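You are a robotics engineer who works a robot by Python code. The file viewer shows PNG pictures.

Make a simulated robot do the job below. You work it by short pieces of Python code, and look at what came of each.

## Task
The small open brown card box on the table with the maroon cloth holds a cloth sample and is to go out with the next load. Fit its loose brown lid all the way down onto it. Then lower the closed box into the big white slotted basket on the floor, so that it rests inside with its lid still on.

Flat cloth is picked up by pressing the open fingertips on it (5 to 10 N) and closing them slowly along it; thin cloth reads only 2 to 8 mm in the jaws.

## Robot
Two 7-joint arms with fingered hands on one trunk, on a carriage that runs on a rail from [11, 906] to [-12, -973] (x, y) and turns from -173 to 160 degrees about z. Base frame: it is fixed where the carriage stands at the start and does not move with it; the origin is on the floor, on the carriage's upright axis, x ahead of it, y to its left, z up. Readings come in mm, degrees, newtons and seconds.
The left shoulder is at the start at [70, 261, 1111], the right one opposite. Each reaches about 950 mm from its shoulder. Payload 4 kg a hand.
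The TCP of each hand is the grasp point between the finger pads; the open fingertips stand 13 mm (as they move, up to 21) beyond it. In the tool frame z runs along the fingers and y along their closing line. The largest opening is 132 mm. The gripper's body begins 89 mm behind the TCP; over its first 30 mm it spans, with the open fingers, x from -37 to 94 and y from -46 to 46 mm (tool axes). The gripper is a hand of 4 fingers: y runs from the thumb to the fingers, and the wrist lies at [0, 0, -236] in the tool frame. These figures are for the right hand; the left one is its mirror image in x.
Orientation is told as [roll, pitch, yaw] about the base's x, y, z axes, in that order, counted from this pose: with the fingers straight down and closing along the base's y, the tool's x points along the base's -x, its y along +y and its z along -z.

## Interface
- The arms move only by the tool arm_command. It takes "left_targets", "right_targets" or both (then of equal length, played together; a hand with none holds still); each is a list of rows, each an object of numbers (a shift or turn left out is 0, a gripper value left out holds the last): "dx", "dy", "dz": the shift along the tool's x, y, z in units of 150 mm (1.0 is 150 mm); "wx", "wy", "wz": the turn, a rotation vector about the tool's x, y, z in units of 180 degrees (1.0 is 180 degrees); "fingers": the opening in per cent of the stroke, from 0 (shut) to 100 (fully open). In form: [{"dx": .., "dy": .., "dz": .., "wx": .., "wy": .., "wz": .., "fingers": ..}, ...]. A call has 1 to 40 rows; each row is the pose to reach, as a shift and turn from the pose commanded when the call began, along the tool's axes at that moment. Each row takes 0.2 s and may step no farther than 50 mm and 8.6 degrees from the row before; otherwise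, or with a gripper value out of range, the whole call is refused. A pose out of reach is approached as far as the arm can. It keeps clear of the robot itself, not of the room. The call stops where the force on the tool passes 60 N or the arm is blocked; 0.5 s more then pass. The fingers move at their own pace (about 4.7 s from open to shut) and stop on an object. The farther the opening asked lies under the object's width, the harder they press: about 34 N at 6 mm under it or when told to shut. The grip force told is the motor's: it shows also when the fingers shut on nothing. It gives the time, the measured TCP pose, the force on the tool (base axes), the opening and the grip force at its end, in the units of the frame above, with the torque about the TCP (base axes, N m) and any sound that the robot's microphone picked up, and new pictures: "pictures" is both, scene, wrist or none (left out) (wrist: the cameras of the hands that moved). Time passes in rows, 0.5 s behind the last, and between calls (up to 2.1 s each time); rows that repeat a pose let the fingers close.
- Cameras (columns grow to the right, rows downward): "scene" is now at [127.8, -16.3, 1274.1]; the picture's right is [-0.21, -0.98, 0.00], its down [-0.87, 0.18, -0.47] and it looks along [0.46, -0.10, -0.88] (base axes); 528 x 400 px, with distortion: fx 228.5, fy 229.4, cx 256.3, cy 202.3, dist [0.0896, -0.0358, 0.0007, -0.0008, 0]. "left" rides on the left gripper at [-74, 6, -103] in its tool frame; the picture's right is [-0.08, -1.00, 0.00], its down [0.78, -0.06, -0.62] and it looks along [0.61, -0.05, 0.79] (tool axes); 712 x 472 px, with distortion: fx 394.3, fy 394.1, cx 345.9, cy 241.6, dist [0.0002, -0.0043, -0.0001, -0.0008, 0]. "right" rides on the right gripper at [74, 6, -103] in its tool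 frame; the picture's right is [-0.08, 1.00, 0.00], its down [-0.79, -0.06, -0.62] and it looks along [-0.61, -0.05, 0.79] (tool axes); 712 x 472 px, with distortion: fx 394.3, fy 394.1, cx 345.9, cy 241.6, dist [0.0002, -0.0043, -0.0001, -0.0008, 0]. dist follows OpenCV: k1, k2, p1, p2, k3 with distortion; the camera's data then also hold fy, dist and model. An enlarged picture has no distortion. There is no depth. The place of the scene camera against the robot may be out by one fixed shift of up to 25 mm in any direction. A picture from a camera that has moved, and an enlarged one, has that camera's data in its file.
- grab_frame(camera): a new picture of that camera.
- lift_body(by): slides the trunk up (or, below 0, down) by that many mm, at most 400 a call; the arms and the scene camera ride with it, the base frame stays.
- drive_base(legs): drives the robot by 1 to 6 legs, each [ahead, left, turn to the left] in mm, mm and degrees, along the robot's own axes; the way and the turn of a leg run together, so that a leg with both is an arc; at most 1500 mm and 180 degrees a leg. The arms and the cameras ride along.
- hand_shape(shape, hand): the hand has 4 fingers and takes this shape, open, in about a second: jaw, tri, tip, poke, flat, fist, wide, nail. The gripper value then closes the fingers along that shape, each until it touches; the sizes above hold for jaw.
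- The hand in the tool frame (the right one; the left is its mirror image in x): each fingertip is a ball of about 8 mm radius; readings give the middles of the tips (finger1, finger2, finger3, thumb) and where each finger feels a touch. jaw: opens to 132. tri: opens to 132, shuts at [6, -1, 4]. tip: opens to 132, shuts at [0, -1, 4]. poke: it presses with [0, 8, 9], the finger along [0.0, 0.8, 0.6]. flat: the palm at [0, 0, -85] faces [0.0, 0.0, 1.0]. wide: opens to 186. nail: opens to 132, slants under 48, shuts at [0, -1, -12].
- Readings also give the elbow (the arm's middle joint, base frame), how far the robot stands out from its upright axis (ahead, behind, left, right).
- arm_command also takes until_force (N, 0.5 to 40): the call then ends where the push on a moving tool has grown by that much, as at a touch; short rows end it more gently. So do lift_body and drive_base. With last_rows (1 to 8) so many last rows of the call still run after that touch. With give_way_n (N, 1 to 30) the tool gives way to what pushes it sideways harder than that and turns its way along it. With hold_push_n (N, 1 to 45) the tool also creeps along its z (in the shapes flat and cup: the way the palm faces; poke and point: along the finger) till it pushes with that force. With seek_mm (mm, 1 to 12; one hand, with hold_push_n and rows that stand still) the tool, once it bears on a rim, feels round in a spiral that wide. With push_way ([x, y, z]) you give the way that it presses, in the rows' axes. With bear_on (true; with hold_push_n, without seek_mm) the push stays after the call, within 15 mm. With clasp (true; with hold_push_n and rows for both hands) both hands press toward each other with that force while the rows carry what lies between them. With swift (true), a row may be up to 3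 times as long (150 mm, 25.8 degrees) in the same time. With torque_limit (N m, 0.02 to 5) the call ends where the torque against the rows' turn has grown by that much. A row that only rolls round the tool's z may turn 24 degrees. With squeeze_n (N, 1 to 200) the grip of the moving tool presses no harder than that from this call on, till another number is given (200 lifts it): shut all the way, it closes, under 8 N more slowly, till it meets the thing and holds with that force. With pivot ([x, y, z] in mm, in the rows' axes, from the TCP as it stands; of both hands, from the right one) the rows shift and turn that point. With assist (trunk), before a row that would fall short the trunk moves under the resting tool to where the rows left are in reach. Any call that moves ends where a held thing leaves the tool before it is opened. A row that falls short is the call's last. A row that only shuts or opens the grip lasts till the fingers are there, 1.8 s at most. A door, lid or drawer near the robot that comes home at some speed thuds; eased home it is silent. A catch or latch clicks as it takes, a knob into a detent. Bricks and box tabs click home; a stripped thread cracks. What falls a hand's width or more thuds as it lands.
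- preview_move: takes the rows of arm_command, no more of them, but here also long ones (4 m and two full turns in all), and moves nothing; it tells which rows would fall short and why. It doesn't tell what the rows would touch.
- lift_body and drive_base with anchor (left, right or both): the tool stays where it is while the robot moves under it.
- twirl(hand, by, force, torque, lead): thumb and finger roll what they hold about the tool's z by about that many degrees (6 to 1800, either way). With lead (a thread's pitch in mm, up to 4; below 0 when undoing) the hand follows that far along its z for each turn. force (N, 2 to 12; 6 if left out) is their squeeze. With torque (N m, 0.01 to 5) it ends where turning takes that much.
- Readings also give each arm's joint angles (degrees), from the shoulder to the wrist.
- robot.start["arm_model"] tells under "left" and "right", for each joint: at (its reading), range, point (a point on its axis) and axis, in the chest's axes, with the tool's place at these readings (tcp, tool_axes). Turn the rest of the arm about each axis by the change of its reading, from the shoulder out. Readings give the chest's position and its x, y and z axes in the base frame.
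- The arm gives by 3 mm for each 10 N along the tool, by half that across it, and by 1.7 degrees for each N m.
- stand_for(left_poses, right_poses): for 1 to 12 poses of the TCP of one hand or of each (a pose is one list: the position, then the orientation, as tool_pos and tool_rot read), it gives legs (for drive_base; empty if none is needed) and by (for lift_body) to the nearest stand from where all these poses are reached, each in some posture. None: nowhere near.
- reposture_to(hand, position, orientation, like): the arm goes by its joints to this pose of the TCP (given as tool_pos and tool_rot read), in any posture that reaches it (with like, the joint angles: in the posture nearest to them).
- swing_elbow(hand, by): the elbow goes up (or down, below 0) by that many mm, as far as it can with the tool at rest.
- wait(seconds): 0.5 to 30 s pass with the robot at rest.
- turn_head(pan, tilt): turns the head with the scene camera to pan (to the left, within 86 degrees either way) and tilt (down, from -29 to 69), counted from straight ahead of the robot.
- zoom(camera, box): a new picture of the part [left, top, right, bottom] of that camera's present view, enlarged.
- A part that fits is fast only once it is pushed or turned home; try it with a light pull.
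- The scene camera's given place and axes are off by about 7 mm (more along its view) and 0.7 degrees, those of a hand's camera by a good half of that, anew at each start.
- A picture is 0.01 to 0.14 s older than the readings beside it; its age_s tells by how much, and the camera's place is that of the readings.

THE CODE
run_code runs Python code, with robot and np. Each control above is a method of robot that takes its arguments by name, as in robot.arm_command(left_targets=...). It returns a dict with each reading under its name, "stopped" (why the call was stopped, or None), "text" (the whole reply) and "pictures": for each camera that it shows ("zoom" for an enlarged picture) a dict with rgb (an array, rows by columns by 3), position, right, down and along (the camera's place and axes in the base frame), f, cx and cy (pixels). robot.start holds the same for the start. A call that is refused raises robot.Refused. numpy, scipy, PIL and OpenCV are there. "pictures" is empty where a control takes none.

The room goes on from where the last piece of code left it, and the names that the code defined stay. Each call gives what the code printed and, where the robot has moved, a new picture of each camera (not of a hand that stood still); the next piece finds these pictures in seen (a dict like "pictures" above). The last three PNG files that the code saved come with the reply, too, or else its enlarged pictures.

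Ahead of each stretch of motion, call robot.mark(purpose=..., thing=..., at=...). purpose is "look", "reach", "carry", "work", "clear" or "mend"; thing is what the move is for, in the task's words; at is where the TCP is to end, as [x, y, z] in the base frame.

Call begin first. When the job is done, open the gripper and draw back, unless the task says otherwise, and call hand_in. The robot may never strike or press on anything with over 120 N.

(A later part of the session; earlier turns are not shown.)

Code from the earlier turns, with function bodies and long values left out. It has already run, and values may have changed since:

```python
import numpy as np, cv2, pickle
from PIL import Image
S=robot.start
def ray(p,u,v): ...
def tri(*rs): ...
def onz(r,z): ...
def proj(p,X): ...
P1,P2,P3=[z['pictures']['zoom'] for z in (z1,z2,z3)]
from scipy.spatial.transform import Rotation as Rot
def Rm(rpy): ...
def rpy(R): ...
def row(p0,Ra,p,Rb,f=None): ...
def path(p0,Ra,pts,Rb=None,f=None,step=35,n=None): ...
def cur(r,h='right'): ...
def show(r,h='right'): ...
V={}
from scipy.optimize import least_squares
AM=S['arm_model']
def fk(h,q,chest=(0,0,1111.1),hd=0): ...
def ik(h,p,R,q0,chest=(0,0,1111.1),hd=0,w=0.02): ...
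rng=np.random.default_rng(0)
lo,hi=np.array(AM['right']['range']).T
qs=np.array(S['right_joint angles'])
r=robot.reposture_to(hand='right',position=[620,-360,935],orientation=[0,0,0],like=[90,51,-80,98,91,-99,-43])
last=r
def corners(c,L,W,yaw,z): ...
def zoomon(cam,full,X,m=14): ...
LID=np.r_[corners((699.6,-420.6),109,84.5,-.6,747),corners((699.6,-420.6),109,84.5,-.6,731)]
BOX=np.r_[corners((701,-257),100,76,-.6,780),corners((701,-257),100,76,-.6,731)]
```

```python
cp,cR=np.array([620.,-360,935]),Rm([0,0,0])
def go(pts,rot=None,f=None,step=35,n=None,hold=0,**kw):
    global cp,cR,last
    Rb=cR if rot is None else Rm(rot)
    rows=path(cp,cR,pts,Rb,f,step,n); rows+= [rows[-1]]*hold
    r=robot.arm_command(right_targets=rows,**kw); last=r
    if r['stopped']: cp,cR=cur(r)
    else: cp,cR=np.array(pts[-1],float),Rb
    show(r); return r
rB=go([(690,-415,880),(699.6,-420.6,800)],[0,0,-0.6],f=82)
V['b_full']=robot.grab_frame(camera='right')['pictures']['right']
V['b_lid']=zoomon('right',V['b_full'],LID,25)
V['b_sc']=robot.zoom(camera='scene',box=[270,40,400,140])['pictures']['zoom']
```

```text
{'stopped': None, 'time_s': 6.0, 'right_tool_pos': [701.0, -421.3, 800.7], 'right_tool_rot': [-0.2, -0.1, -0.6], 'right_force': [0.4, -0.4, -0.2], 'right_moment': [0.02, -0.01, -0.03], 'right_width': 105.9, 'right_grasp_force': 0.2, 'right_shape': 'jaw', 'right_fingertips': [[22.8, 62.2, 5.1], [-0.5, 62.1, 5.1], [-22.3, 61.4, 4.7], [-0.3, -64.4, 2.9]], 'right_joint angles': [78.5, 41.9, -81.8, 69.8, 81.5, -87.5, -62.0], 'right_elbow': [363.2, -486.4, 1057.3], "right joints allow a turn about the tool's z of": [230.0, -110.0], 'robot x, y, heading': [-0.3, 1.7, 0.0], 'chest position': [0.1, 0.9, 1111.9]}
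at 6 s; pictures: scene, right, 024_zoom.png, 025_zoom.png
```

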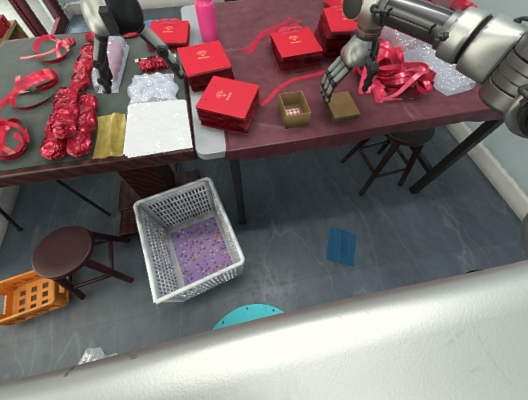

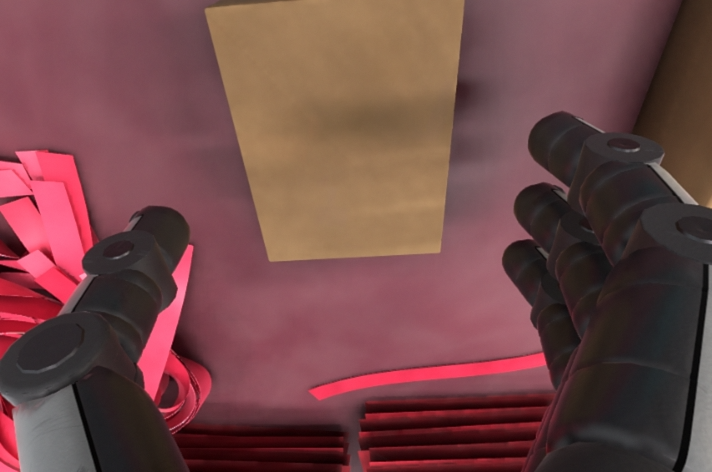

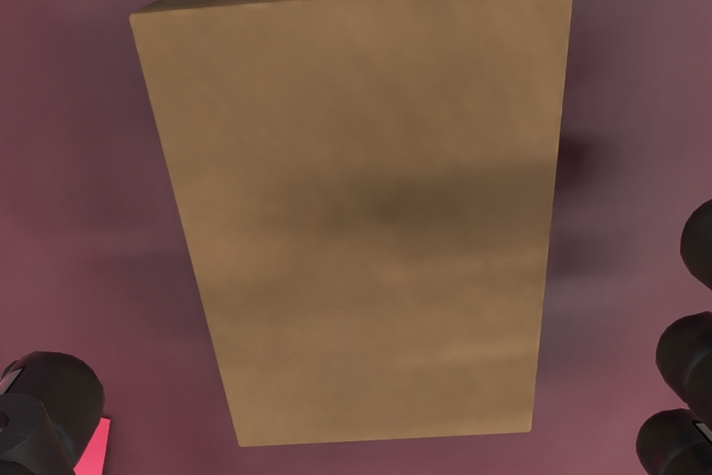

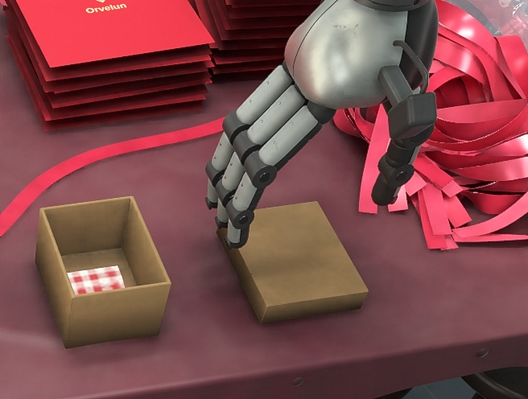

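```python
from scipy.ndimage import map_coordinates, gaussian_filter
# corner index: 0 near-left,1 near-right,2 far-right,3 far-left (top); +4 bottom
OBS={
 'P2':(P2,'h','lid',{0:(472.5,115),1:(211,130),2:(249,402),3:(476,391),4:(469,92),5:(216,107)},[(1,2),(2,3),(3,0),(0,1),(4,5)]),
 's_box':(V['s_box'],'h','box',{0:(550,107),1:(231,123),2:(191,452),3:(464,440),4:(477,23),5:(190,39),6:(155,350)},[(0,3),(3,2),(2,6),(6,5),(5,4),(4,0),(0,1)]),
 'a_lid':(V['a_lid'],'h','lid',{0:(498,64),1:(156,87),2:(258,442),3:(534,429),4:(500,41),5:(177,62)},[(1,2),(2,3),(0,1),(4,5),(3,0)]),
 'a_box':(V['a_box'],'h','box',{0:(546,104),1:(227,123),2:(198,449),3:(453,436),4:(468,38),5:(193,56),6:(172,357)},[(0,3),(3,2),(2,6),(6,5),(5,4),(4,0),(0,1)]),
 'b_lid':(V['b_lid'],'h','lid',{0:(572,-14),1:(129,14),2:(239,447),3:(532,432)},[(1,2),(2,3),(3,0),(0,1)]),
 'sc_lid':(V['sc_lid'],'s','lid',{0:(225,269),1:(375,247),2:(298,113),3:(158,132),4:(218,294),5:(364,271),7:(150,158)},[(1,2),(2,3),(3,0),(0,1),(4,5),(4,7)]),
 'sc_box':(V['sc_box'],'s','box',{0:(216,234),1:(361,213),2:(305,85),3:(168,103),4:(206,308),5:(343,288),7:(161,180)},[(1,2),(2,3),(3,7),(7,4),(4,5),(5,1)]),
}
def edgepts(img,a,b,w=4,n=24,t0=.1,t1=.9):
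    im=gaussian_filter(img.astype(float),(0.7,0.7,0)); a=np.array(a,float);b=np.array(b,float)
    d=(b-a)/np.linalg.norm(b-a); nn=np.array([-d[1],d[0]]); out=[]; s=np.arange(-w,w+.01,.25);H,W=img.shape[:2]
    for t in np.linspace(t0,t1,n):
        c=a+t*(b-a)
        if not(3<c[0]<W-4 and 3<c[1]<H-4): continue
        pr=0
        for k in(-2,-1,0,1,2):
            P=c+k*d+s[:,None]*nn
            pr=pr+np.stack([map_coordinates(im[...,ch],[P[:,1],P[:,0]],order=1,mode='nearest') for ch in range(3)],1)
        g=np.linalg.norm(np.gradient(pr,axis=0),axis=1); g=np.clip(g-0.6*g.max(),0,None)
        out.append(c+nn*(g@s)/g.sum())
    return np.array(out)
E={k:{e:edgepts(o[0]['rgb'],o[3][e[0]],o[3][e[1]]) for e in o[4]} for k,o in OBS.items()}
def adj(p,w,t=(0,0,0)):
    A=np.array([p['right'],p['down'],p['along']]).T; A2=A@Rot.from_rotvec(np.radians(w)).as_matrix()
    q=dict(p); q['right'],q['down'],q['along']=A2.T; q['position']=np.array(p['position'])+np.array(t); return q
def lineres(uv,e,pts):
    a,b=uv[e[0]],uv[e[1]]; d=(b-a)/np.linalg.norm(b-a); return (pts-a)@np.array([-d[1],d[0]])
vi={'P2':0,'s_box':0,'a_lid':1,'a_box':1,'b_lid':2}
def model(x):
    return dict(lid=np.r_[corners(x[0:2],x[2],x[3],x[4],x[12]+x[5]),corners(x[0:2],x[2],x[3],x[4],x[12])],box=np.r_[corners(x[6:8],x[8],x[9],x[10],x[12]+x[11]),corners(x[6:8],x[8],x[9],x[10],x[12])])
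def res(x,rep=False):
    M=model(x); out=[]
    for k,o in OBS.items():
        if o[1]=='h':
            n=x[22+6*vi[k]:28+6*vi[k]]; p=adj(o[0],x[13:16]+n[:3],n[3:])
        else: p=adj(o[0],x[16:19],x[19:22])
        uv=proj(p,M[o[2]])
        for e,pts in E[k].items():
            r=lineres(uv,e,pts); out.append(r/3)
            if rep: print(k,e,round(r.mean(),2),round(r.std(),2))
    out+=[x[13:16]/.4,x[16:19]/.7,x[19:22]/12,(x[22:].reshape(-1,6)/np.array([.07]*3+[.3]*3)).ravel()]
    return np.concatenate(out)
x0=np.r_[699.6,-420.6,109,84.5,-.6,16,701,-257,100,76,-.6,49,731,np.zeros(9+18)]
sol=least_squares(res,x0,loss='soft_l1',f_scale=.4); X=sol.x; res(X,True)
np.set_printoptions(precision=2)
sd=np.sqrt(np.diag(np.linalg.inv(sol.jac.T@sol.jac)))
print('lid',X[:6],'box',X[6:12],'table',X[12],'cam',X[13:16],X[16:22],X[22:]);print(sd[:22])
```

```text
P2 (1, 2) -0.09 0.07
P2 (2, 3) -0.17 0.06
P2 (3, 0) 0.12 0.11
P2 (0, 1) 0.11 0.05
P2 (4, 5) -0.26 0.5
s_box (0, 3) -0.22 0.15
s_box (3, 2) 0.08 0.08
s_box (2, 6) 0.47 1.23
s_box (6, 5) -0.15 0.12
s_box (5, 4) -0.03 0.61
s_box (4, 0) 0.43 0.25
s_box (0, 1) 0.22 0.14
a_lid (1, 2) 0.11 0.1
a_lid (2, 3) 0.0 0.08
a_lid (0, 1) 0.35 0.08
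a_lid (4, 5) -0.4 0.58
a_lid (3, 0) 0.05 0.16
a_box (0, 3) -0.39 0.15
a_box (3, 2) -0.22 0.11
a_box (2, 6) 0.27 1.26
a_box (6, 5) -0.31 0.11
a_box (5, 4) -0.14 0.38
a_box (4, 0) 0.14 0.2
a_box (0, 1) 0.25 0.16
b_lid (1, 2) -0.04 0.09
b_lid (2, 3) -0.0 0.09
b_lid (3, 0) -0.07 0.12
b_lid (0, 1) -0.26 0.43
sc_lid (1, 2) 0.03 0.1
sc_lid (2, 3) 0.32 0.04
sc_lid (3, 0) 0.01 0.1
sc_lid (0, 1) -0.29 0.05
sc_lid (4, 5) 1.26 0.54
sc_lid (4, 7) 0.52 1.35
sc_box (1, 2) -0.37 0.12
sc_box (2, 3) -0.16 0.18
sc_box (3, 7) 0.08 0.56
sc_box (7, 4) -0.93 1.23
sc_box (4, 5) -0.29 0.42
sc_box (5, 1) -0.14 0.51
lid [ 694.55 -421.65  107.49   82.57   -0.91   17.6 ] box [ 697.16 -262.32   99.05   74.36   -0.89   49.22] table 741.7648446271886 cam [ 0.02 -0.23  0.05] [  0.27  -0.23   0.09   5.11 -10.44   0.3 ] [-0.02 -0.09  0.01 -0.01 -0.12  0.2   0.    0.02 -0.01  1.24  0.05 -1.07
  0.02  0.    0.   -0.42  0.04  0.02]
[1.73 0.84 0.56 0.38 0.34 0.38 1.92 1.13 0.55 0.36 0.35 0.36 0.96 0.17
 0.24 0.3  0.28 0.26 0.32 3.7  4.43 3.91]
at 6 s; pictures: none, as the robot has not moved
```

```python
p,R=cur(rB); tips=p+np.array(rB['right_fingertips'])@R.T
Z=[robot.zoom(camera='right',box=b)['pictures']['zoom'] for b in ([440,100,680,310],[90,185,230,290])]
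V['b_f'],V['b_t']=Z
def circ(p,c,r):
    d=c-p['position']; D=np.linalg.norm(d); d/=D; u=np.cross(d,[0,0,1.]);u/=np.linalg.norm(u);v=np.cross(d,u)
    a=np.linspace(0,2*np.pi,60); return proj(p,c+r*(np.cos(a)[:,None]*u+np.sin(a)[:,None]*v))
for i,z in enumerate(Z):
    im=np.clip((z['rgb']/255.)**.6*255,0,255).astype(np.uint8).copy(); q=adj(z,X[13:16])
    for t in tips:
        for u,v in circ(q,t,8): cv2.circle(im,(int(round(u)),int(round(v))),1,(0,255,0),-1)
    Image.fromarray(im).save(f'tips{i}.png')
```

```text
at 6 s; pictures: tips0.png, tips1.png
```

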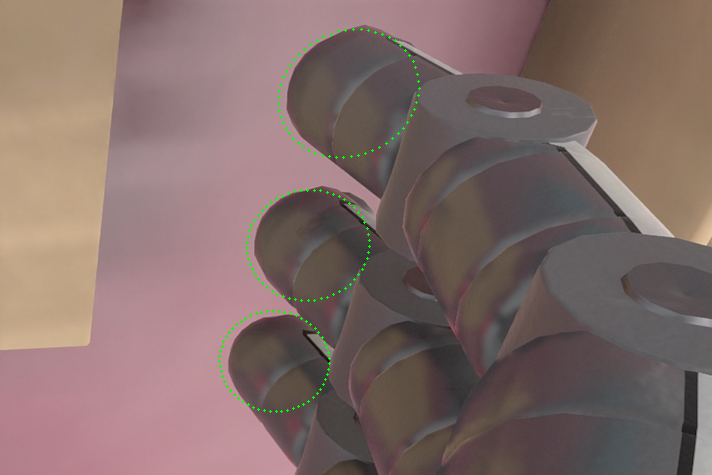

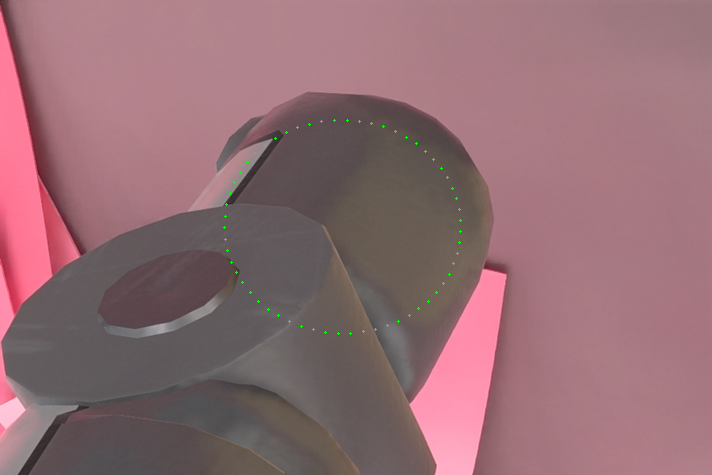

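```python
robot.mark(purpose='reach',thing='loose brown lid',at=[694.5,-422,756])
rC=go([(694.3,-422,790),(694.3,-422,775),(694.3,-422,755)],[0,0,-0.9],f=74,n=8,until_force=2.5)
V['c_full']=robot.grab_frame(camera='right')['pictures']['right']
V['c_lid']=zoomon('right',V['c_full'],model(X)['lid'],15)
V['c_sc']=robot.zoom(camera='scene',box=[298,62,386,129])['pictures']['zoom']
```

```text
{'stopped': None, 'time_s': 8.5, 'right_tool_pos': [694.1, -421.5, 754.6], 'right_tool_rot': [-0.3, -0.1, -1.0], 'right_force': [-0.3, -0.4, -0.4], 'right_moment': [-0.01, -0.01, -0.01], 'right_width': 95.7, 'right_grasp_force': 0.0, 'right_shape': 'jaw', 'right_fingertips': [[22.9, 56.9, 5.7], [0.0, 57.2, 6.1], [-22.3, 57.0, 5.9], [0.9, -57.8, 3.4]], 'right_joint angles': [74.3, 41.8, -82.0, 69.4, 79.7, -83.5, -61.6], 'right_elbow': [358.2, -486.8, 1031.4], "right joints allow a turn about the tool's z of": [240.0, -110.0], 'robot x, y, heading': [-0.3, 1.7, 0.0], 'chest position': [0.1, 0.8, 1111.8]}
at 8 s; pictures: scene, right, 031_zoom.png, 032_zoom.png
```

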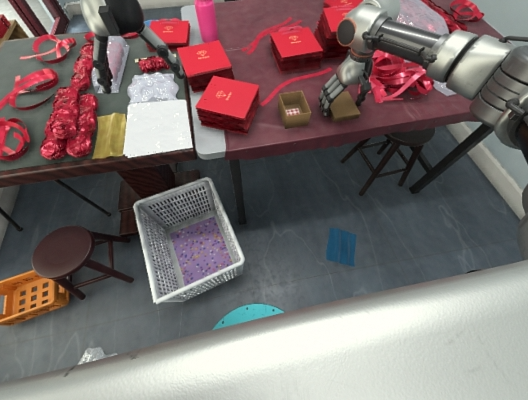

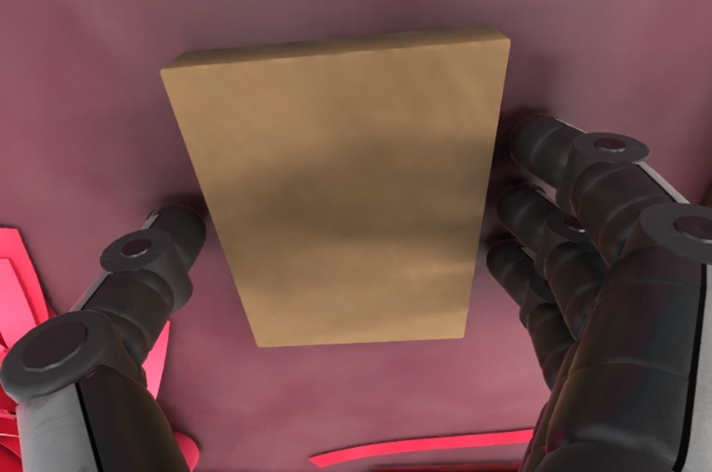

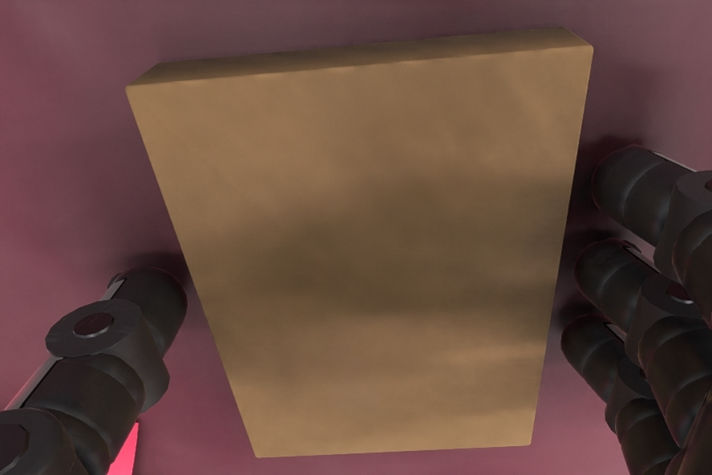

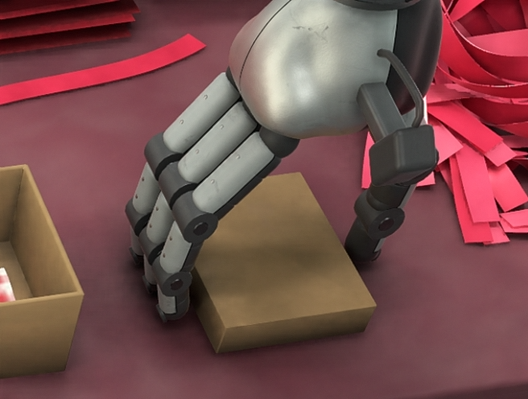

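```python
OBS['c_lid']=(V['c_lid'],'h','lid',{0:(594,46),1:(125,87),2:(256,458),3:(532,444),4:(561,27),5:(161,63)},[(1,2),(2,3),(3,0),(0,1),(4,5)])
o=OBS['c_lid'];E['c_lid']={e:edgepts(o[0]['rgb'],o[3][e[0]],o[3][e[1]]) for e in o[4]}; vi['c_lid']=3
def res(x,rep=False):
    M=model(x); out=[]
    for k,o in OBS.items():
        if o[1]=='h':
            n=x[22+6*vi[k]:28+6*vi[k]]; p=adj(o[0],x[13:16]+n[:3],n[3:])
        else: p=adj(o[0],x[16:19],x[19:22])
        uv=proj(p,M[o[2]])
        for e,pts in E[k].items():
            r=lineres(uv,e,pts); out.append(r/(2 if max(e)<4 else 5))
            if rep: print(k,e,round(r.mean(),2),round(r.std(),2))
    out+=[x[13:16]/.4,x[16:19]/.7,x[19:22]/12,(x[22:].reshape(-1,6)/np.array([.1]*3+[.5]*3)).ravel()]
    return np.concatenate(out)
sol=least_squares(res,np.r_[X,np.zeros(6)]); X=sol.x
sd=np.sqrt(np.diag(np.linalg.inv(sol.jac.T@sol.jac)))
print('lid',X[:6],'box',X[6:12],'table',X[12],'cam',X[13:16],X[16:22],X[22:].reshape(-1,6));print(sd[:22])
p,R=cur(rC); tips=p+np.array(rC['right_fingertips'])@R.T
z=V['c_sc']; im=cv2.resize(np.clip((z['rgb']/255.)**.6*255,0,255).astype(np.uint8),None,fx=2,fy=2,interpolation=cv2.INTER_CUBIC); q=adj(z,X[16:19],X[19:22])
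for t in tips:
    for u,v in circ(q,t,8)[::3]: cv2.circle(im,(int(round(2*u)),int(round(2*v))),1,(0,255,0),-1)
for u,v in proj(q,model(X)['lid']): cv2.circle(im,(int(round(2*u)),int(round(2*v))),2,(0,0,255),-1)
Image.fromarray(im).save('chk.png')
```

```text
lid [ 695.25 -421.49  107.84   82.75   -0.83   17.53] box [ 697.54 -261.73   99.42   74.5    -0.8    49.16] table 741.7316075504299 cam [-0.06 -0.17 -0.04] [ 0.28 -0.24  0.07  4.06 -9.5   1.32] [[-0.03 -0.07  0.   -0.35 -0.37  0.57]
 [-0.02  0.03 -0.02  0.98  0.08 -0.81]
 [ 0.    0.01  0.01 -0.2   0.11  0.17]
 [ 0.04  0.02 -0.   -0.44  0.19  0.06]]
[0.57 0.61 0.29 0.21 0.26 0.38 0.94 0.71 0.31 0.27 0.28 0.39 0.74 0.12
 0.15 0.24 0.2  0.22 0.26 2.88 3.53 3.01]
at 8 s; pictures: chk.png
```

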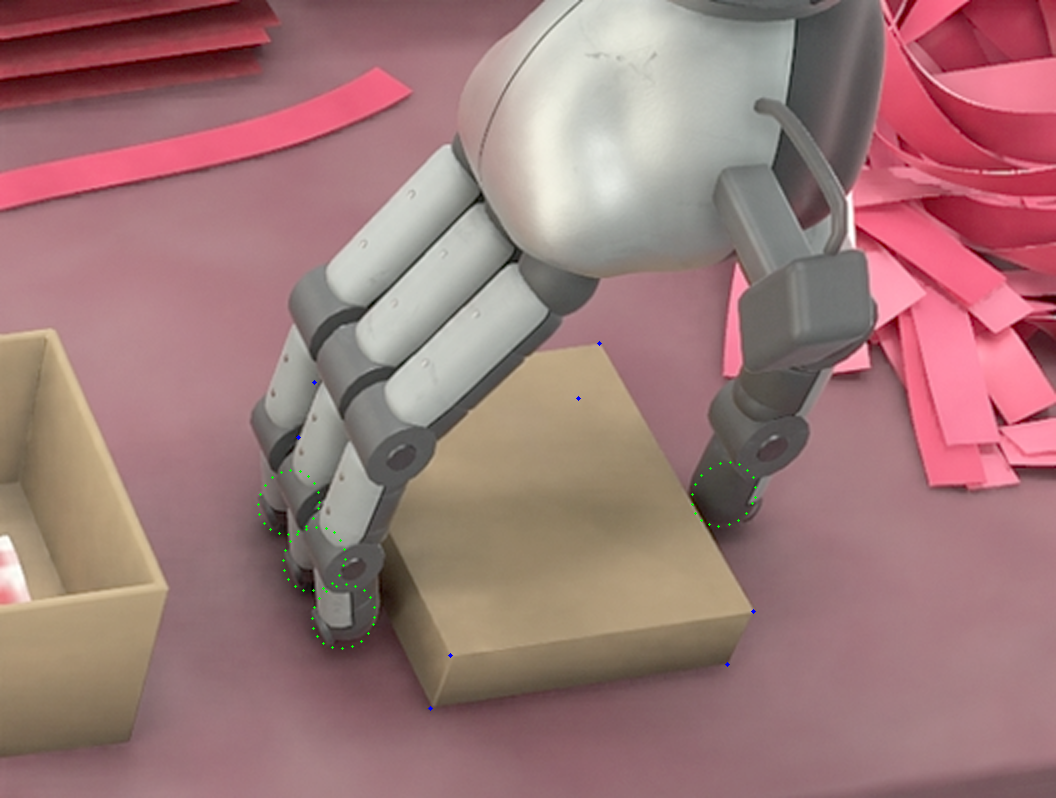

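```python
r=robot.arm_command(right_targets=[dict(fingers=52)]*2,squeeze_n=12); show(r); rD=r; last=r
print(r['text'])
V['d_full']=robot.grab_frame(camera='right')['pictures']['right']
V['d_lid']=zoomon('right',V['d_full'],model(X)['lid'],15)
```

```text
{'stopped': None, 'time_s': 10.0, 'right_tool_pos': [694.1, -421.4, 754.7], 'right_tool_rot': [-0.3, -0.1, -1.0], 'right_force': [0.4, 0.2, 0.1], 'right_mean force': [0.04, 0.28, 0.21], 'right_moment': [-0.02, 0.02, -0.01], 'right_width': 76.3, 'right_grasp_force': 12.3, 'right_shape': 'jaw', 'right_fingertips': [[22.3, 44.7, 5.5], [-0.2, 44.7, 5.3], [-22.6, 45.6, 5.0], [0.7, -50.2, 4.6]], 'right_touch': [[22.5, 39.8, 5.2], [-0.8, 38.6, 5.3], [-22.6, 38.8, 5.0], [0.2, -43.1, 2.4]], 'right_joint angles': [74.3, 41.8, -82.1, 69.4, 79.7, -83.5, -61.6], 'right_elbow': [358.2, -486.8, 1031.4], "right joints allow a turn about the tool's z of": [240.0, -110.0], 'robot x, y, heading': [-0.3, 1.7, 0.0], 'chest position': [0.1, 0.8, 1111.8]}
time_s: 10.0
left_tool_pos: [642.4, 114.7, 955.5]
left_tool_rot: [-0.1, 0.1, 0.0]
left_force: [0.1, 0.1, -0.1]
left_mean force: [-0.01, -0.26, 0.15]
left_moment: [0.0, -0.02, 0.01]
left_width: 132.0
left_grasp_force: 0.0
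left_shape: jaw
left_fingertips: [[-23.2, 73.7, 4.1], [0.0, 73.6, 5.0], [23.2, 74.2, 5.3], [0.8, -74.9, 4.7]]
left_joint angles: [88.0, 19.2, -70.8, 63.7, -100.2, 105.7, -47.3]
left_elbow: [431.9, 355.0, 1108.4]
right_tool_pos: [694.1, -421.4, 754.7]
right_tool_rot: [-0.3, -0.1, -1.0]
right_force: [0.4, 0.2, 0.1]
right_mean force: [0.04, 0.28, 0.21]
right_moment: [-0.02, 0.02, -0.01]
right_width: 76.3
right_grasp_force: 12.3
right_shape: jaw
right_fingertips: [[22.3, 44.7, 5.5], [-0.2, 44.7, 5.3], [-22.6, 45.6, 5.0], [0.7, -50.2, 4.6]]
right_touch: [[22.5, 39.8, 5.2], [-0.8, 38.6, 5.3], [-22.6, 38.8, 5.0], [0.2, -43.1, 2.4]]
right_joint angles: [74.3, 41.8, -82.1, 69.4, 79.7, -83.5, -61.6]
right_elbow: [358.2, -486.8, 1031.4]
right joints allow a turn about the tool's z of: [240.0, -110.0]
trunk travel left (down, up): [-588.0, 352.0]
robot x, y, heading: [-0.3, 1.7, 0.0]
stands out: [744.0, 218.0, 1118.0, 1185.0]
chest position: [0.1, 0.8, 1111.8]
chest axes: [[1.0, 0.0, 0.0], [0.0, 1.0, 0.0], [0.0, 0.0, 1.0]]
head pan, tilt: [-11.9, 62.2]
at 10 s; pictures: scene, right, 036_zoom.png
```

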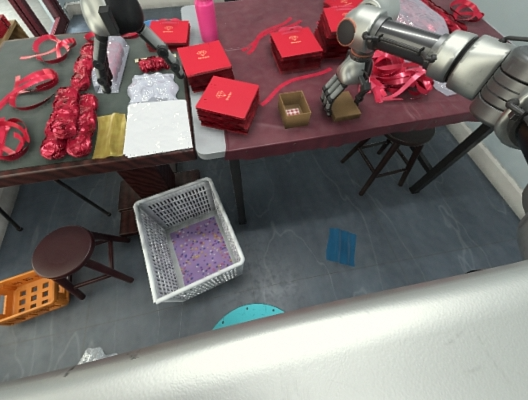

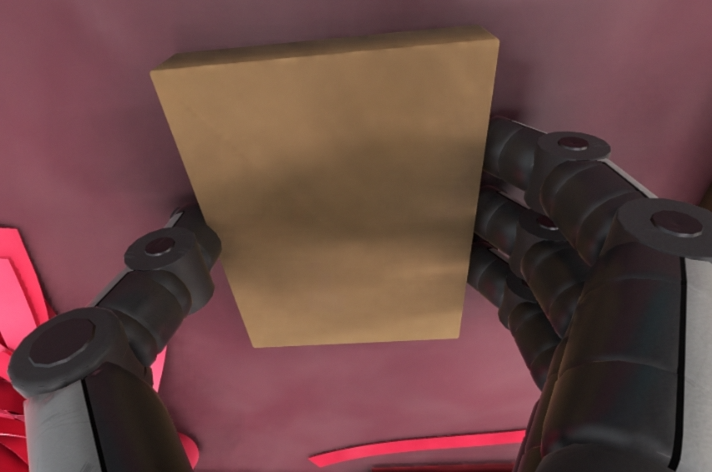

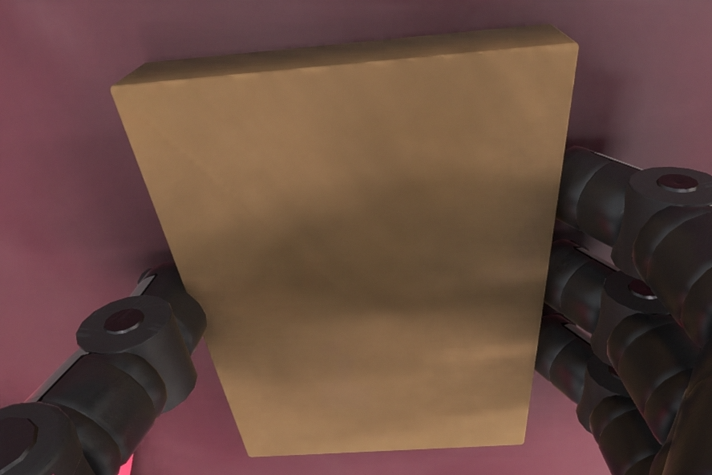

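```python
robot.mark(purpose='carry',thing='loose brown lid',at=[696.5,-259.7,805])
rE=go([(694.3,-422,870),(695,-410,860),(696.6,-265,860),(696.6,-259.7,830)],[0,0,-0.9])
V['e_full']=robot.grab_frame(camera='right')['pictures']['right']
V['e_lid']=robot.zoom(camera='right',box=[120,0,530,365])['pictures']['zoom']
V['e_sc']=robot.zoom(camera='scene',box=[251,64,339,131])['pictures']['zoom']
```

```text
{'stopped': None, 'time_s': 12.6, 'right_tool_pos': [697.7, -257.6, 829.8], 'right_tool_rot': [0.1, 0.3, -1.0], 'right_force': [0.6, 0.2, -0.1], 'right_moment': [0.01, 0.03, 0.03], 'right_width': 76.5, 'right_grasp_force': 12.1, 'right_shape': 'jaw', 'right_fingertips': [[22.3, 44.7, 5.5], [0.0, 45.0, 5.6], [-22.6, 45.6, 5.0], [0.7, -50.2, 4.6]], 'right_touch': [[23.4, 39.4, 4.7], [-0.1, 39.6, 6.4], [-22.5, 40.1, 5.0], [0.3, -44.3, 1.6]], 'right_joint angles': [80.5, 31.6, -81.5, 78.3, 81.7, -91.8, -43.0], 'right_elbow': [400.9, -429.6, 1062.6], "right joints allow a turn about the tool's z of": [220.0, -130.0], 'robot x, y, heading': [-0.3, 1.7, 0.0], 'chest position': [0.3, 0.4, 1110.1]}
at 13 s; pictures: scene, right, 040_zoom.png, 041_zoom.png
```

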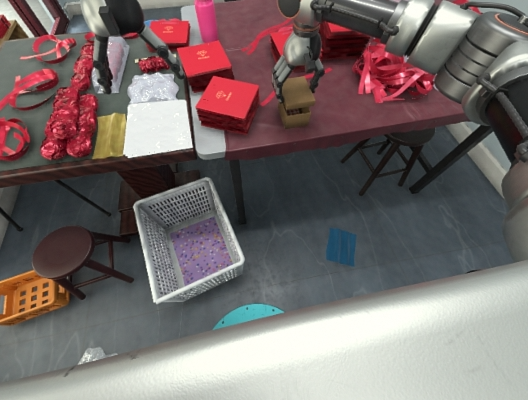

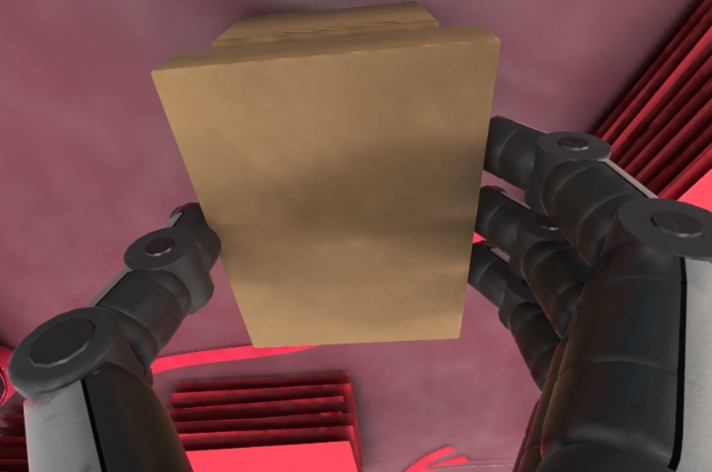

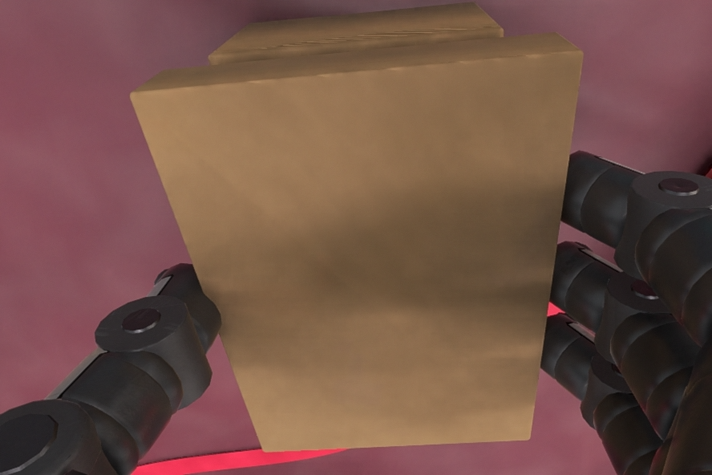

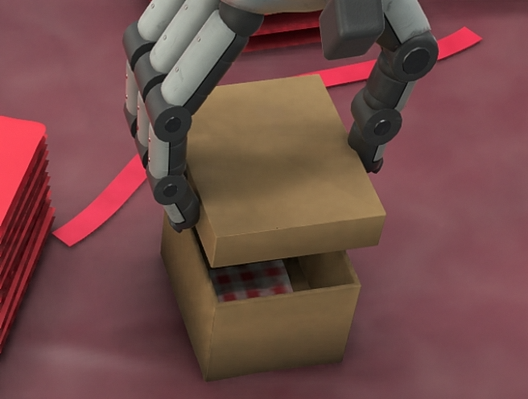

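```python
V['e_l']=robot.zoom(camera='right',box=[140,0,320,120])['pictures']['zoom']
V['e_r']=robot.zoom(camera='right',box=[340,0,520,120])['pictures']['zoom']
def lidm(y):
    c=np.r_[corners((0,0),X[2],X[3],0,X[5]),corners((0,0),X[2],X[3],0,0)]
    return c@Rot.from_euler('xyz',y[3:6],degrees=True).as_matrix().T+y[:3]
def boxm(y):
    return np.r_[corners(y[:2],X[8],X[9],y[3],y[2]),corners(y[:2],X[8],X[9],y[3],y[2]-X[11])]
def mk(p,cs,es,**k): return (p,{e:edgepts(p['rgb'],cs[e[0]],cs[e[1]],**k) for e in es})
def fit(mf,y0,views,pr):
    def f(y):
        M=mf(y); return np.concatenate([lineres(proj(p,M),e,pts)/2 for p,ee in views for e,pts in ee.items()]+[(y-y0)/pr])
    s=least_squares(f,y0,loss='soft_l1',f_scale=.5); return s.x,round(2*s.fun.std(),2)
H=lambda p:adj(p,X[13:16]); SC=lambda p:adj(p,X[16:19],X[19:22])
vl=mk(H(V['e_lid']),{0:(583,51),1:(130,94),2:(264,452),3:(530,440),4:(557,33),5:(165,70)},[(1,2),(2,3),(3,0),(0,1)],w=3)
vb=mk(H(V['e_lid']),{0:(503,28),1:(208,57),4:(475,3),5:(250,23)},[(0,4),(4,5),(5,1)],w=3)
sl=mk(SC(V['e_sc']),{0:(216,237),1:(386,213),2:(320,74),3:(166,90),4:(211,267),5:(378,245)},[(0,1),(4,5),(1,5),(0,4),(1,2)],w=3)
sl[1][(2,3)]=edgepts(V['e_sc']['rgb'],(320,74),(166,90),w=3,t1=.6)
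sb=mk(SC(V['e_sc']),{0:(216,305),1:(361,284),4:(206,380),5:(343,360),7:(161,252)},[(0,1),(7,4),(4,5),(5,1)],w=3)
l0=np.array([698,-260,817,0,0,-.8]); b0=np.array([X[6],X[7],X[12]+X[11],X[10]])
for n,a,b in [('hand',[vl],[vb]),('scene',[sl],[sb]),('both',[vl,sl],[vb,sb])]:
    print(n,fit(lidm,l0,a,np.array([5,5,2,2,2,2])),fit(boxm,b0,b,np.array([5,5,1,1])))
```

```text
hand (array([ 698.98, -259.14,  815.56,    0.61,    0.22,   -0.49]), np.float64(0.57)) (array([ 697.5 , -261.37,  788.97,   -0.7 ]), np.float64(0.53))
scene (array([ 702.69, -261.33,  813.52,    0.75,   -0.12,   -0.13]), np.float64(0.77)) (array([ 696.46, -261.04,  793.08,   -1.08]), np.float64(1.17))
both (array([ 698.76, -259.22,  816.1 ,    0.83,    0.45,   -0.26]), np.float64(1.14)) (array([ 697.41, -261.37,  791.88,   -0.63]), np.float64(1.05))
at 13 s; pictures: 043_zoom.png, 044_zoom.png
```

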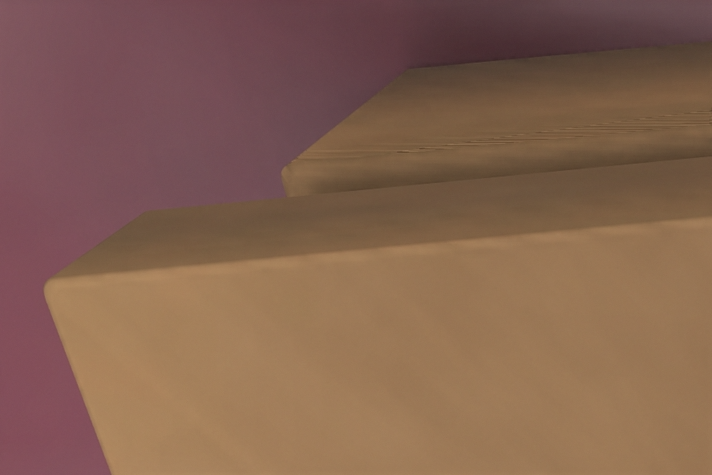

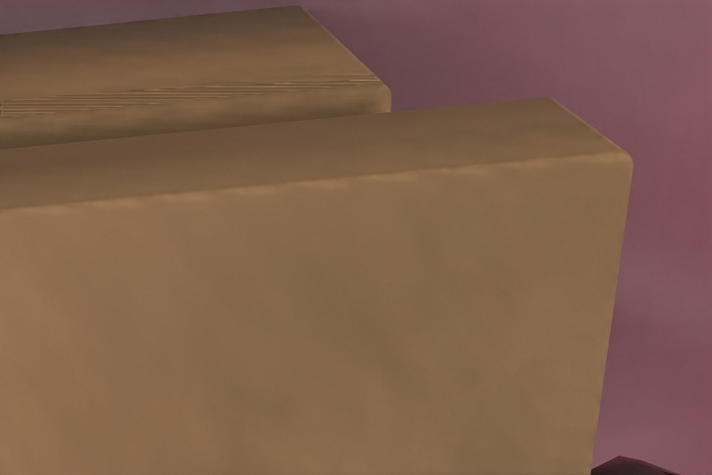

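```python
pE,RE=cur(rE); lidE=np.array([698.9,-259.2,815.8]); lid_t=RE.T@(lidE-pE)
rF=go([(695.3,-261.6,820),(695.3,-261.6,809.5)],[-0.4,-0.25,-1.05],n=4)
pF,RF=cur(rF); print('lid now',pF+RF@lid_t)
V['f_l']=robot.zoom(camera='right',box=[140,0,520,120])['pictures']['zoom']
V['f_sc']=robot.zoom(camera='scene',box=[251,64,339,131])['pictures']['zoom']
```

```text
{'stopped': None, 'time_s': 13.7, 'right_tool_pos': [695.6, -262.3, 809.6], 'right_tool_rot': [-0.4, 0.0, -1.1], 'right_force': [-0.3, -0.1, -0.7], 'right_moment': [0.03, 0.02, 0.04], 'right_width': 76.5, 'right_grasp_force': 11.9, 'right_shape': 'jaw', 'right_fingertips': [[22.3, 44.7, 5.5], [0.0, 45.0, 5.6], [-22.6, 45.6, 5.0], [0.7, -50.2, 4.6]], 'right_touch': [[22.7, 39.2, 4.9], [0.6, 38.7, 5.9], [-23.3, 39.9, 4.9], [-0.3, -44.1, 2.3]], 'right_joint angles': [78.8, 31.8, -82.1, 78.6, 80.0, -90.2, -42.9], 'right_elbow': [397.1, -429.4, 1051.6], "right joints allow a turn about the tool's z of": [230.0, -130.0], 'robot x, y, heading': [-0.3, 1.7, 0.0], 'chest position': [0.3, 0.4, 1110.0]}
lid now [ 696.87 -264.03  795.62]
at 14 s; pictures: scene, right, 046_zoom.png, 047_zoom.png
```

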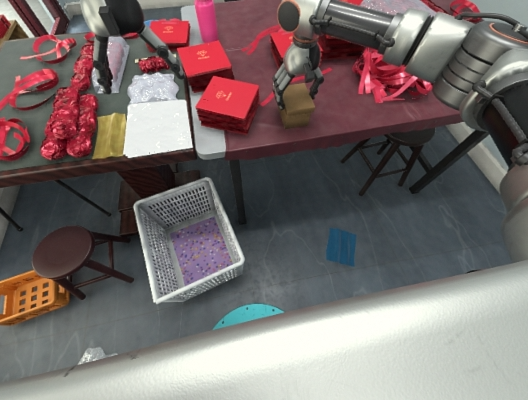

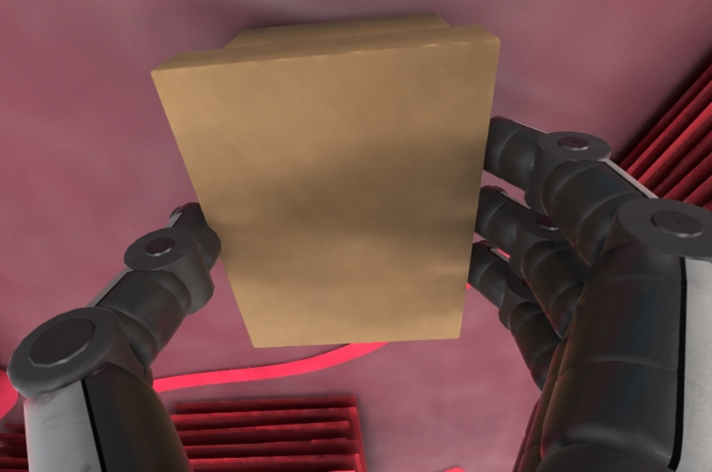

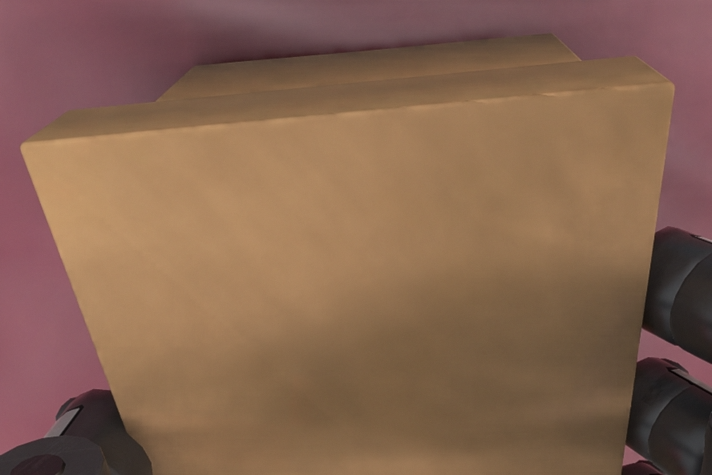

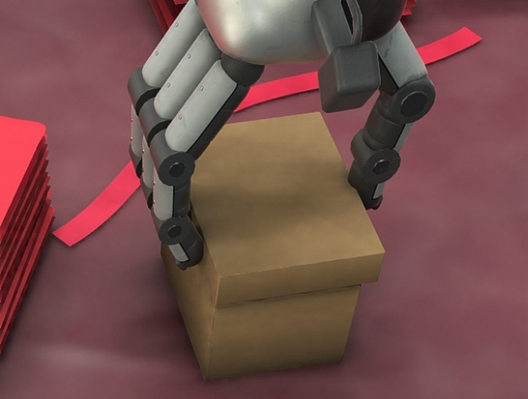

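```python
def auto(p,M,es,**k):
    uv=proj(p,M); return mk(p,dict(enumerate(uv)),es,**k)
V['f_lid']=robot.zoom(camera='right',box=[120,0,530,365])['pictures']['zoom']
LC={0:(583,51),1:(130,94),2:(264,452),3:(530,440),4:(557,33),5:(165,70)}
vl=mk(H(V['f_lid']),LC,[(1,2),(2,3),(3,0),(0,1)],w=3)
vb=mk(H(V['f_l']),{0:(581,59),1:(157,100),4:(554,34),5:(194,65)},[(0,4),(4,5),(5,1)],w=3)
sl=mk(SC(V['f_sc']),{0:(218,277),1:(385,253),2:(320,112),3:(168,128),4:(215,306),5:(377,283)},[(0,1),(1,5),(1,2)],w=3)
sl[1][(2,3)]=edgepts(V['f_sc']['rgb'],(320,112),(168,128),w=3,t1=.55)
l0=np.array([697,-264,795.6,0,0,-.6])
print(fit(lidm,l0,[vl],np.array([5,5,2,2,2,2])),fit(boxm,b0,[vb],np.array([5,5,1,1])))
print(fit(lidm,l0,[sl],np.array([5,5,.2,.2,.2,2])))
```

```text
(array([ 696.48, -264.24,  795.16,    0.17,    0.08,   -0.38]), np.float64(0.6)) (array([ 696.92, -262.76,  788.7 ,   -0.72]), np.float64(0.62))
(array([ 697.04, -263.24,  795.6 ,   -0.03,   -0.06,   -0.41]), np.float64(0.54))
at 14 s; pictures: 049_zoom.png
```

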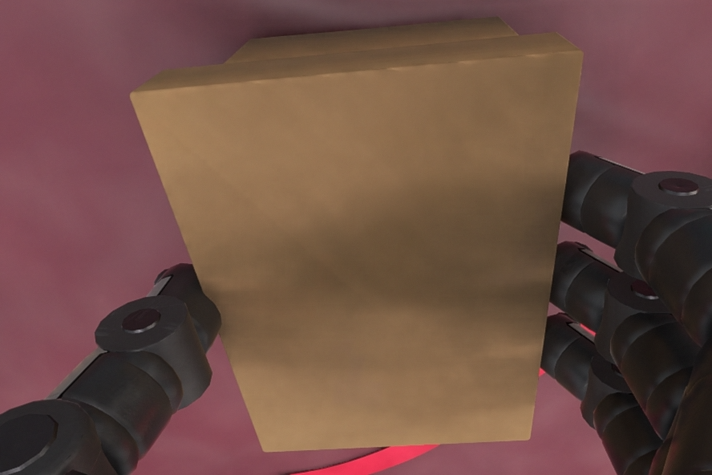

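```python
robot.mark(purpose='work',thing='loose brown lid onto the box',at=[695.6,-260.4,789])
Rb=Rm([-0.45,-0.25,-1.3])
zs=[808.5,807,805.5,804,802,799.5,797,794.5,792,790,788.5,787,785.5,784]
r=robot.arm_command(right_targets=[row(cp,cR,(695.6,-260.4,z),Rb) for z in zs],until_force=5); show(r); rG=r
V['g_lid']=robot.zoom(camera='right',box=[120,0,530,365])['pictures']['zoom']
V['g_sc']=robot.zoom(camera='scene',box=[251,64,339,131])['pictures']['zoom']
```

```text
{'stopped': "stopped in row 13 (right hand): the force on the tool changed by as much as was asked; the commanded pose now lies on the row's line, as far along as the tool got", 'time_s': 16.9, 'right_tool_pos': [696.0, -260.2, 790.5], 'right_tool_rot': [-0.4, -0.1, -1.1], 'right_force': [-0.3, 0.7, 3.0], 'right_moment': [0.0, 0.0, -0.05], 'right_width': 76.5, 'right_grasp_force': 12.0, 'right_shape': 'jaw', 'right_fingertips': [[22.3, 44.7, 5.5], [0.0, 45.0, 5.6], [-22.6, 45.6, 5.0], [0.7, -50.2, 4.6]], 'right_touch': [[22.6, 39.1, 5.2], [0.5, 38.8, 6.1], [-23.0, 40.6, 5.1], [-0.1, -44.7, 2.9]], 'right_joint angles': [77.1, 31.4, -82.4, 77.7, 78.8, -88.7, -43.2], 'right_elbow': [399.3, -428.1, 1041.6], "right joints allow a turn about the tool's z of": [220.0, -130.0], 'robot x, y, heading': [-0.3, 1.7, 0.0], 'chest position': [0.2, -0.2, 1111.0]}
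at 17 s; pictures: scene, right, 051_zoom.png, 052_zoom.png
```

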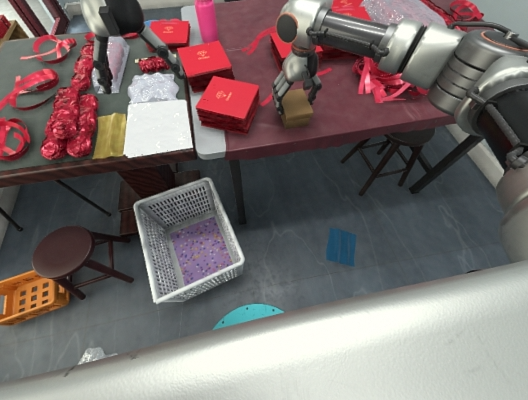

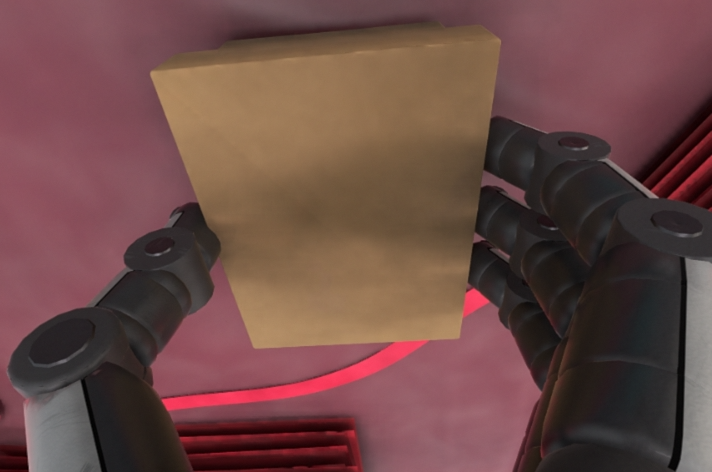

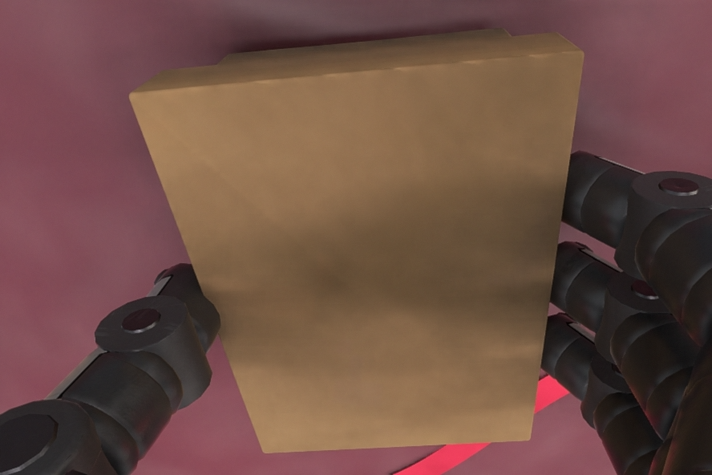

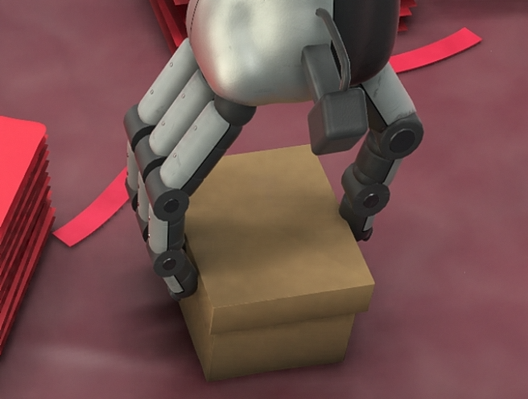

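```python
r=robot.arm_command(right_targets=[dict(dz=0.0)]*5,hold_push_n=10); show(r); rH=r
V['h_lid']=robot.zoom(camera='right',box=[120,0,530,365])['pictures']['zoom']
V['h_sc']=robot.zoom(camera='scene',box=[251,64,339,131])['pictures']['zoom']
vl=mk(H(V['h_lid']),LC,[(1,2),(2,3),(3,0),(0,1)],w=6)
print(fit(lidm,np.array([697,-262,776.5,0,0,-.6]),[vl],np.array([5,5,2,2,2,2])))
```

```text
{'stopped': None, 'time_s': 18.1, 'right_tool_pos': [694.7, -260.6, 790.1], 'right_tool_rot': [-0.3, -0.2, -1.1], 'right_force': [-0.1, -0.7, 9.6], 'right_mean force': [0.25, -0.6, 7.13], 'right_moment': [0.03, 0.03, 0.02], 'right_width': 76.5, 'right_grasp_force': 12.5, 'right_shape': 'jaw', 'right_fingertips': [[22.3, 44.7, 5.5], [-0.1, 45.4, 4.5], [-22.6, 45.6, 5.0], [0.7, -50.2, 4.6]], 'right_touch': [[23.0, 38.5, 5.3], [-0.4, 39.5, 6.1], [-23.4, 40.5, 5.3], [-0.1, -44.4, 3.0]], 'right_joint angles': [76.9, 31.4, -82.4, 77.7, 78.6, -88.5, -43.3], 'right_elbow': [396.7, -430.2, 1041.5], "right joints allow a turn about the tool's z of": [220.0, -130.0], 'robot x, y, heading': [-0.3, 1.7, 0.0], 'chest position': [-0.2, -0.1, 1111.1]}
(array([ 695.97, -261.1 ,  776.42,    0.08,   -0.06,   -0.45]), np.float64(1.08))
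at 18 s; pictures: scene, 055_zoom.png, 056_zoom.png
```

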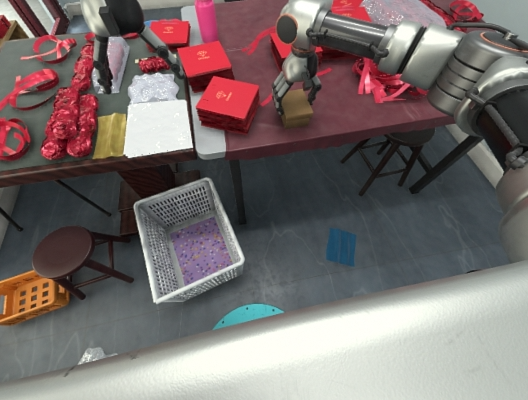

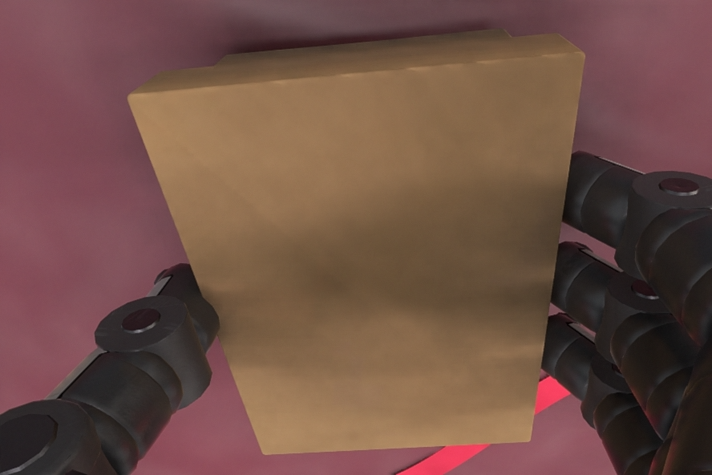

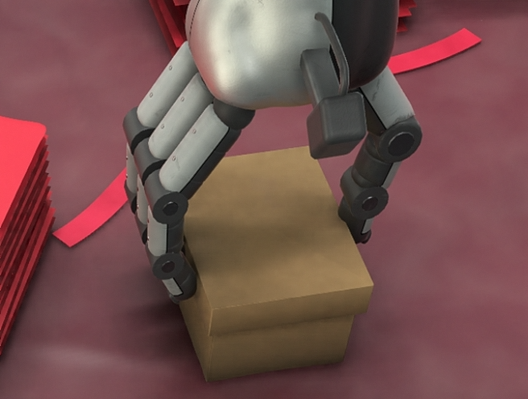

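```python
F=robot.grab_frame(camera='right')['pictures']['right']; p,R=cur(rH)
def onx(P,u,v,x):
    o,d=ray(H(P),u,v); o=R.T@(o-p); d=R.T@d; return o+d*(x-o[0])/d[0]
for x in (31,33): print('f1 joints',onx(F,573,143,x),onx(F,678,220,x),'rim',onx(F,538,143,x),onx(F,619,213,x))
for x in (10,12): print('thumb joints',onx(F,160,246,x),onx(F,56,344,x),'rim',onx(F,193,243,x),onx(F,107,335,x))
a=robot.zoom(camera='right',box=[440,90,712,330]); b=robot.zoom(camera='right',box=[0,180,260,420])
```

```text
f1 joints [ 31.    57.75 -13.59] [ 31.    61.41 -46.02] rim [ 31.    50.02 -12.29] [ 31.    53.01 -42.91]
f1 joints [ 33.    55.43 -17.65] [ 33.    58.92 -48.59] rim [ 33.    48.05 -16.41] [ 33.    50.9  -45.62]
thumb joints [ 10.   -50.35 -16.66] [ 10.   -60.84 -49.37] rim [ 10.   -41.09 -16.2 ] [ 10.   -50.35 -47.56]
thumb joints [ 12.   -48.58 -19.31] [ 12.   -58.74 -51.01] rim [ 12.   -39.61 -18.86] [ 12.   -48.58 -49.26]
at 18 s; pictures: 059_zoom.png, 060_zoom.png
```

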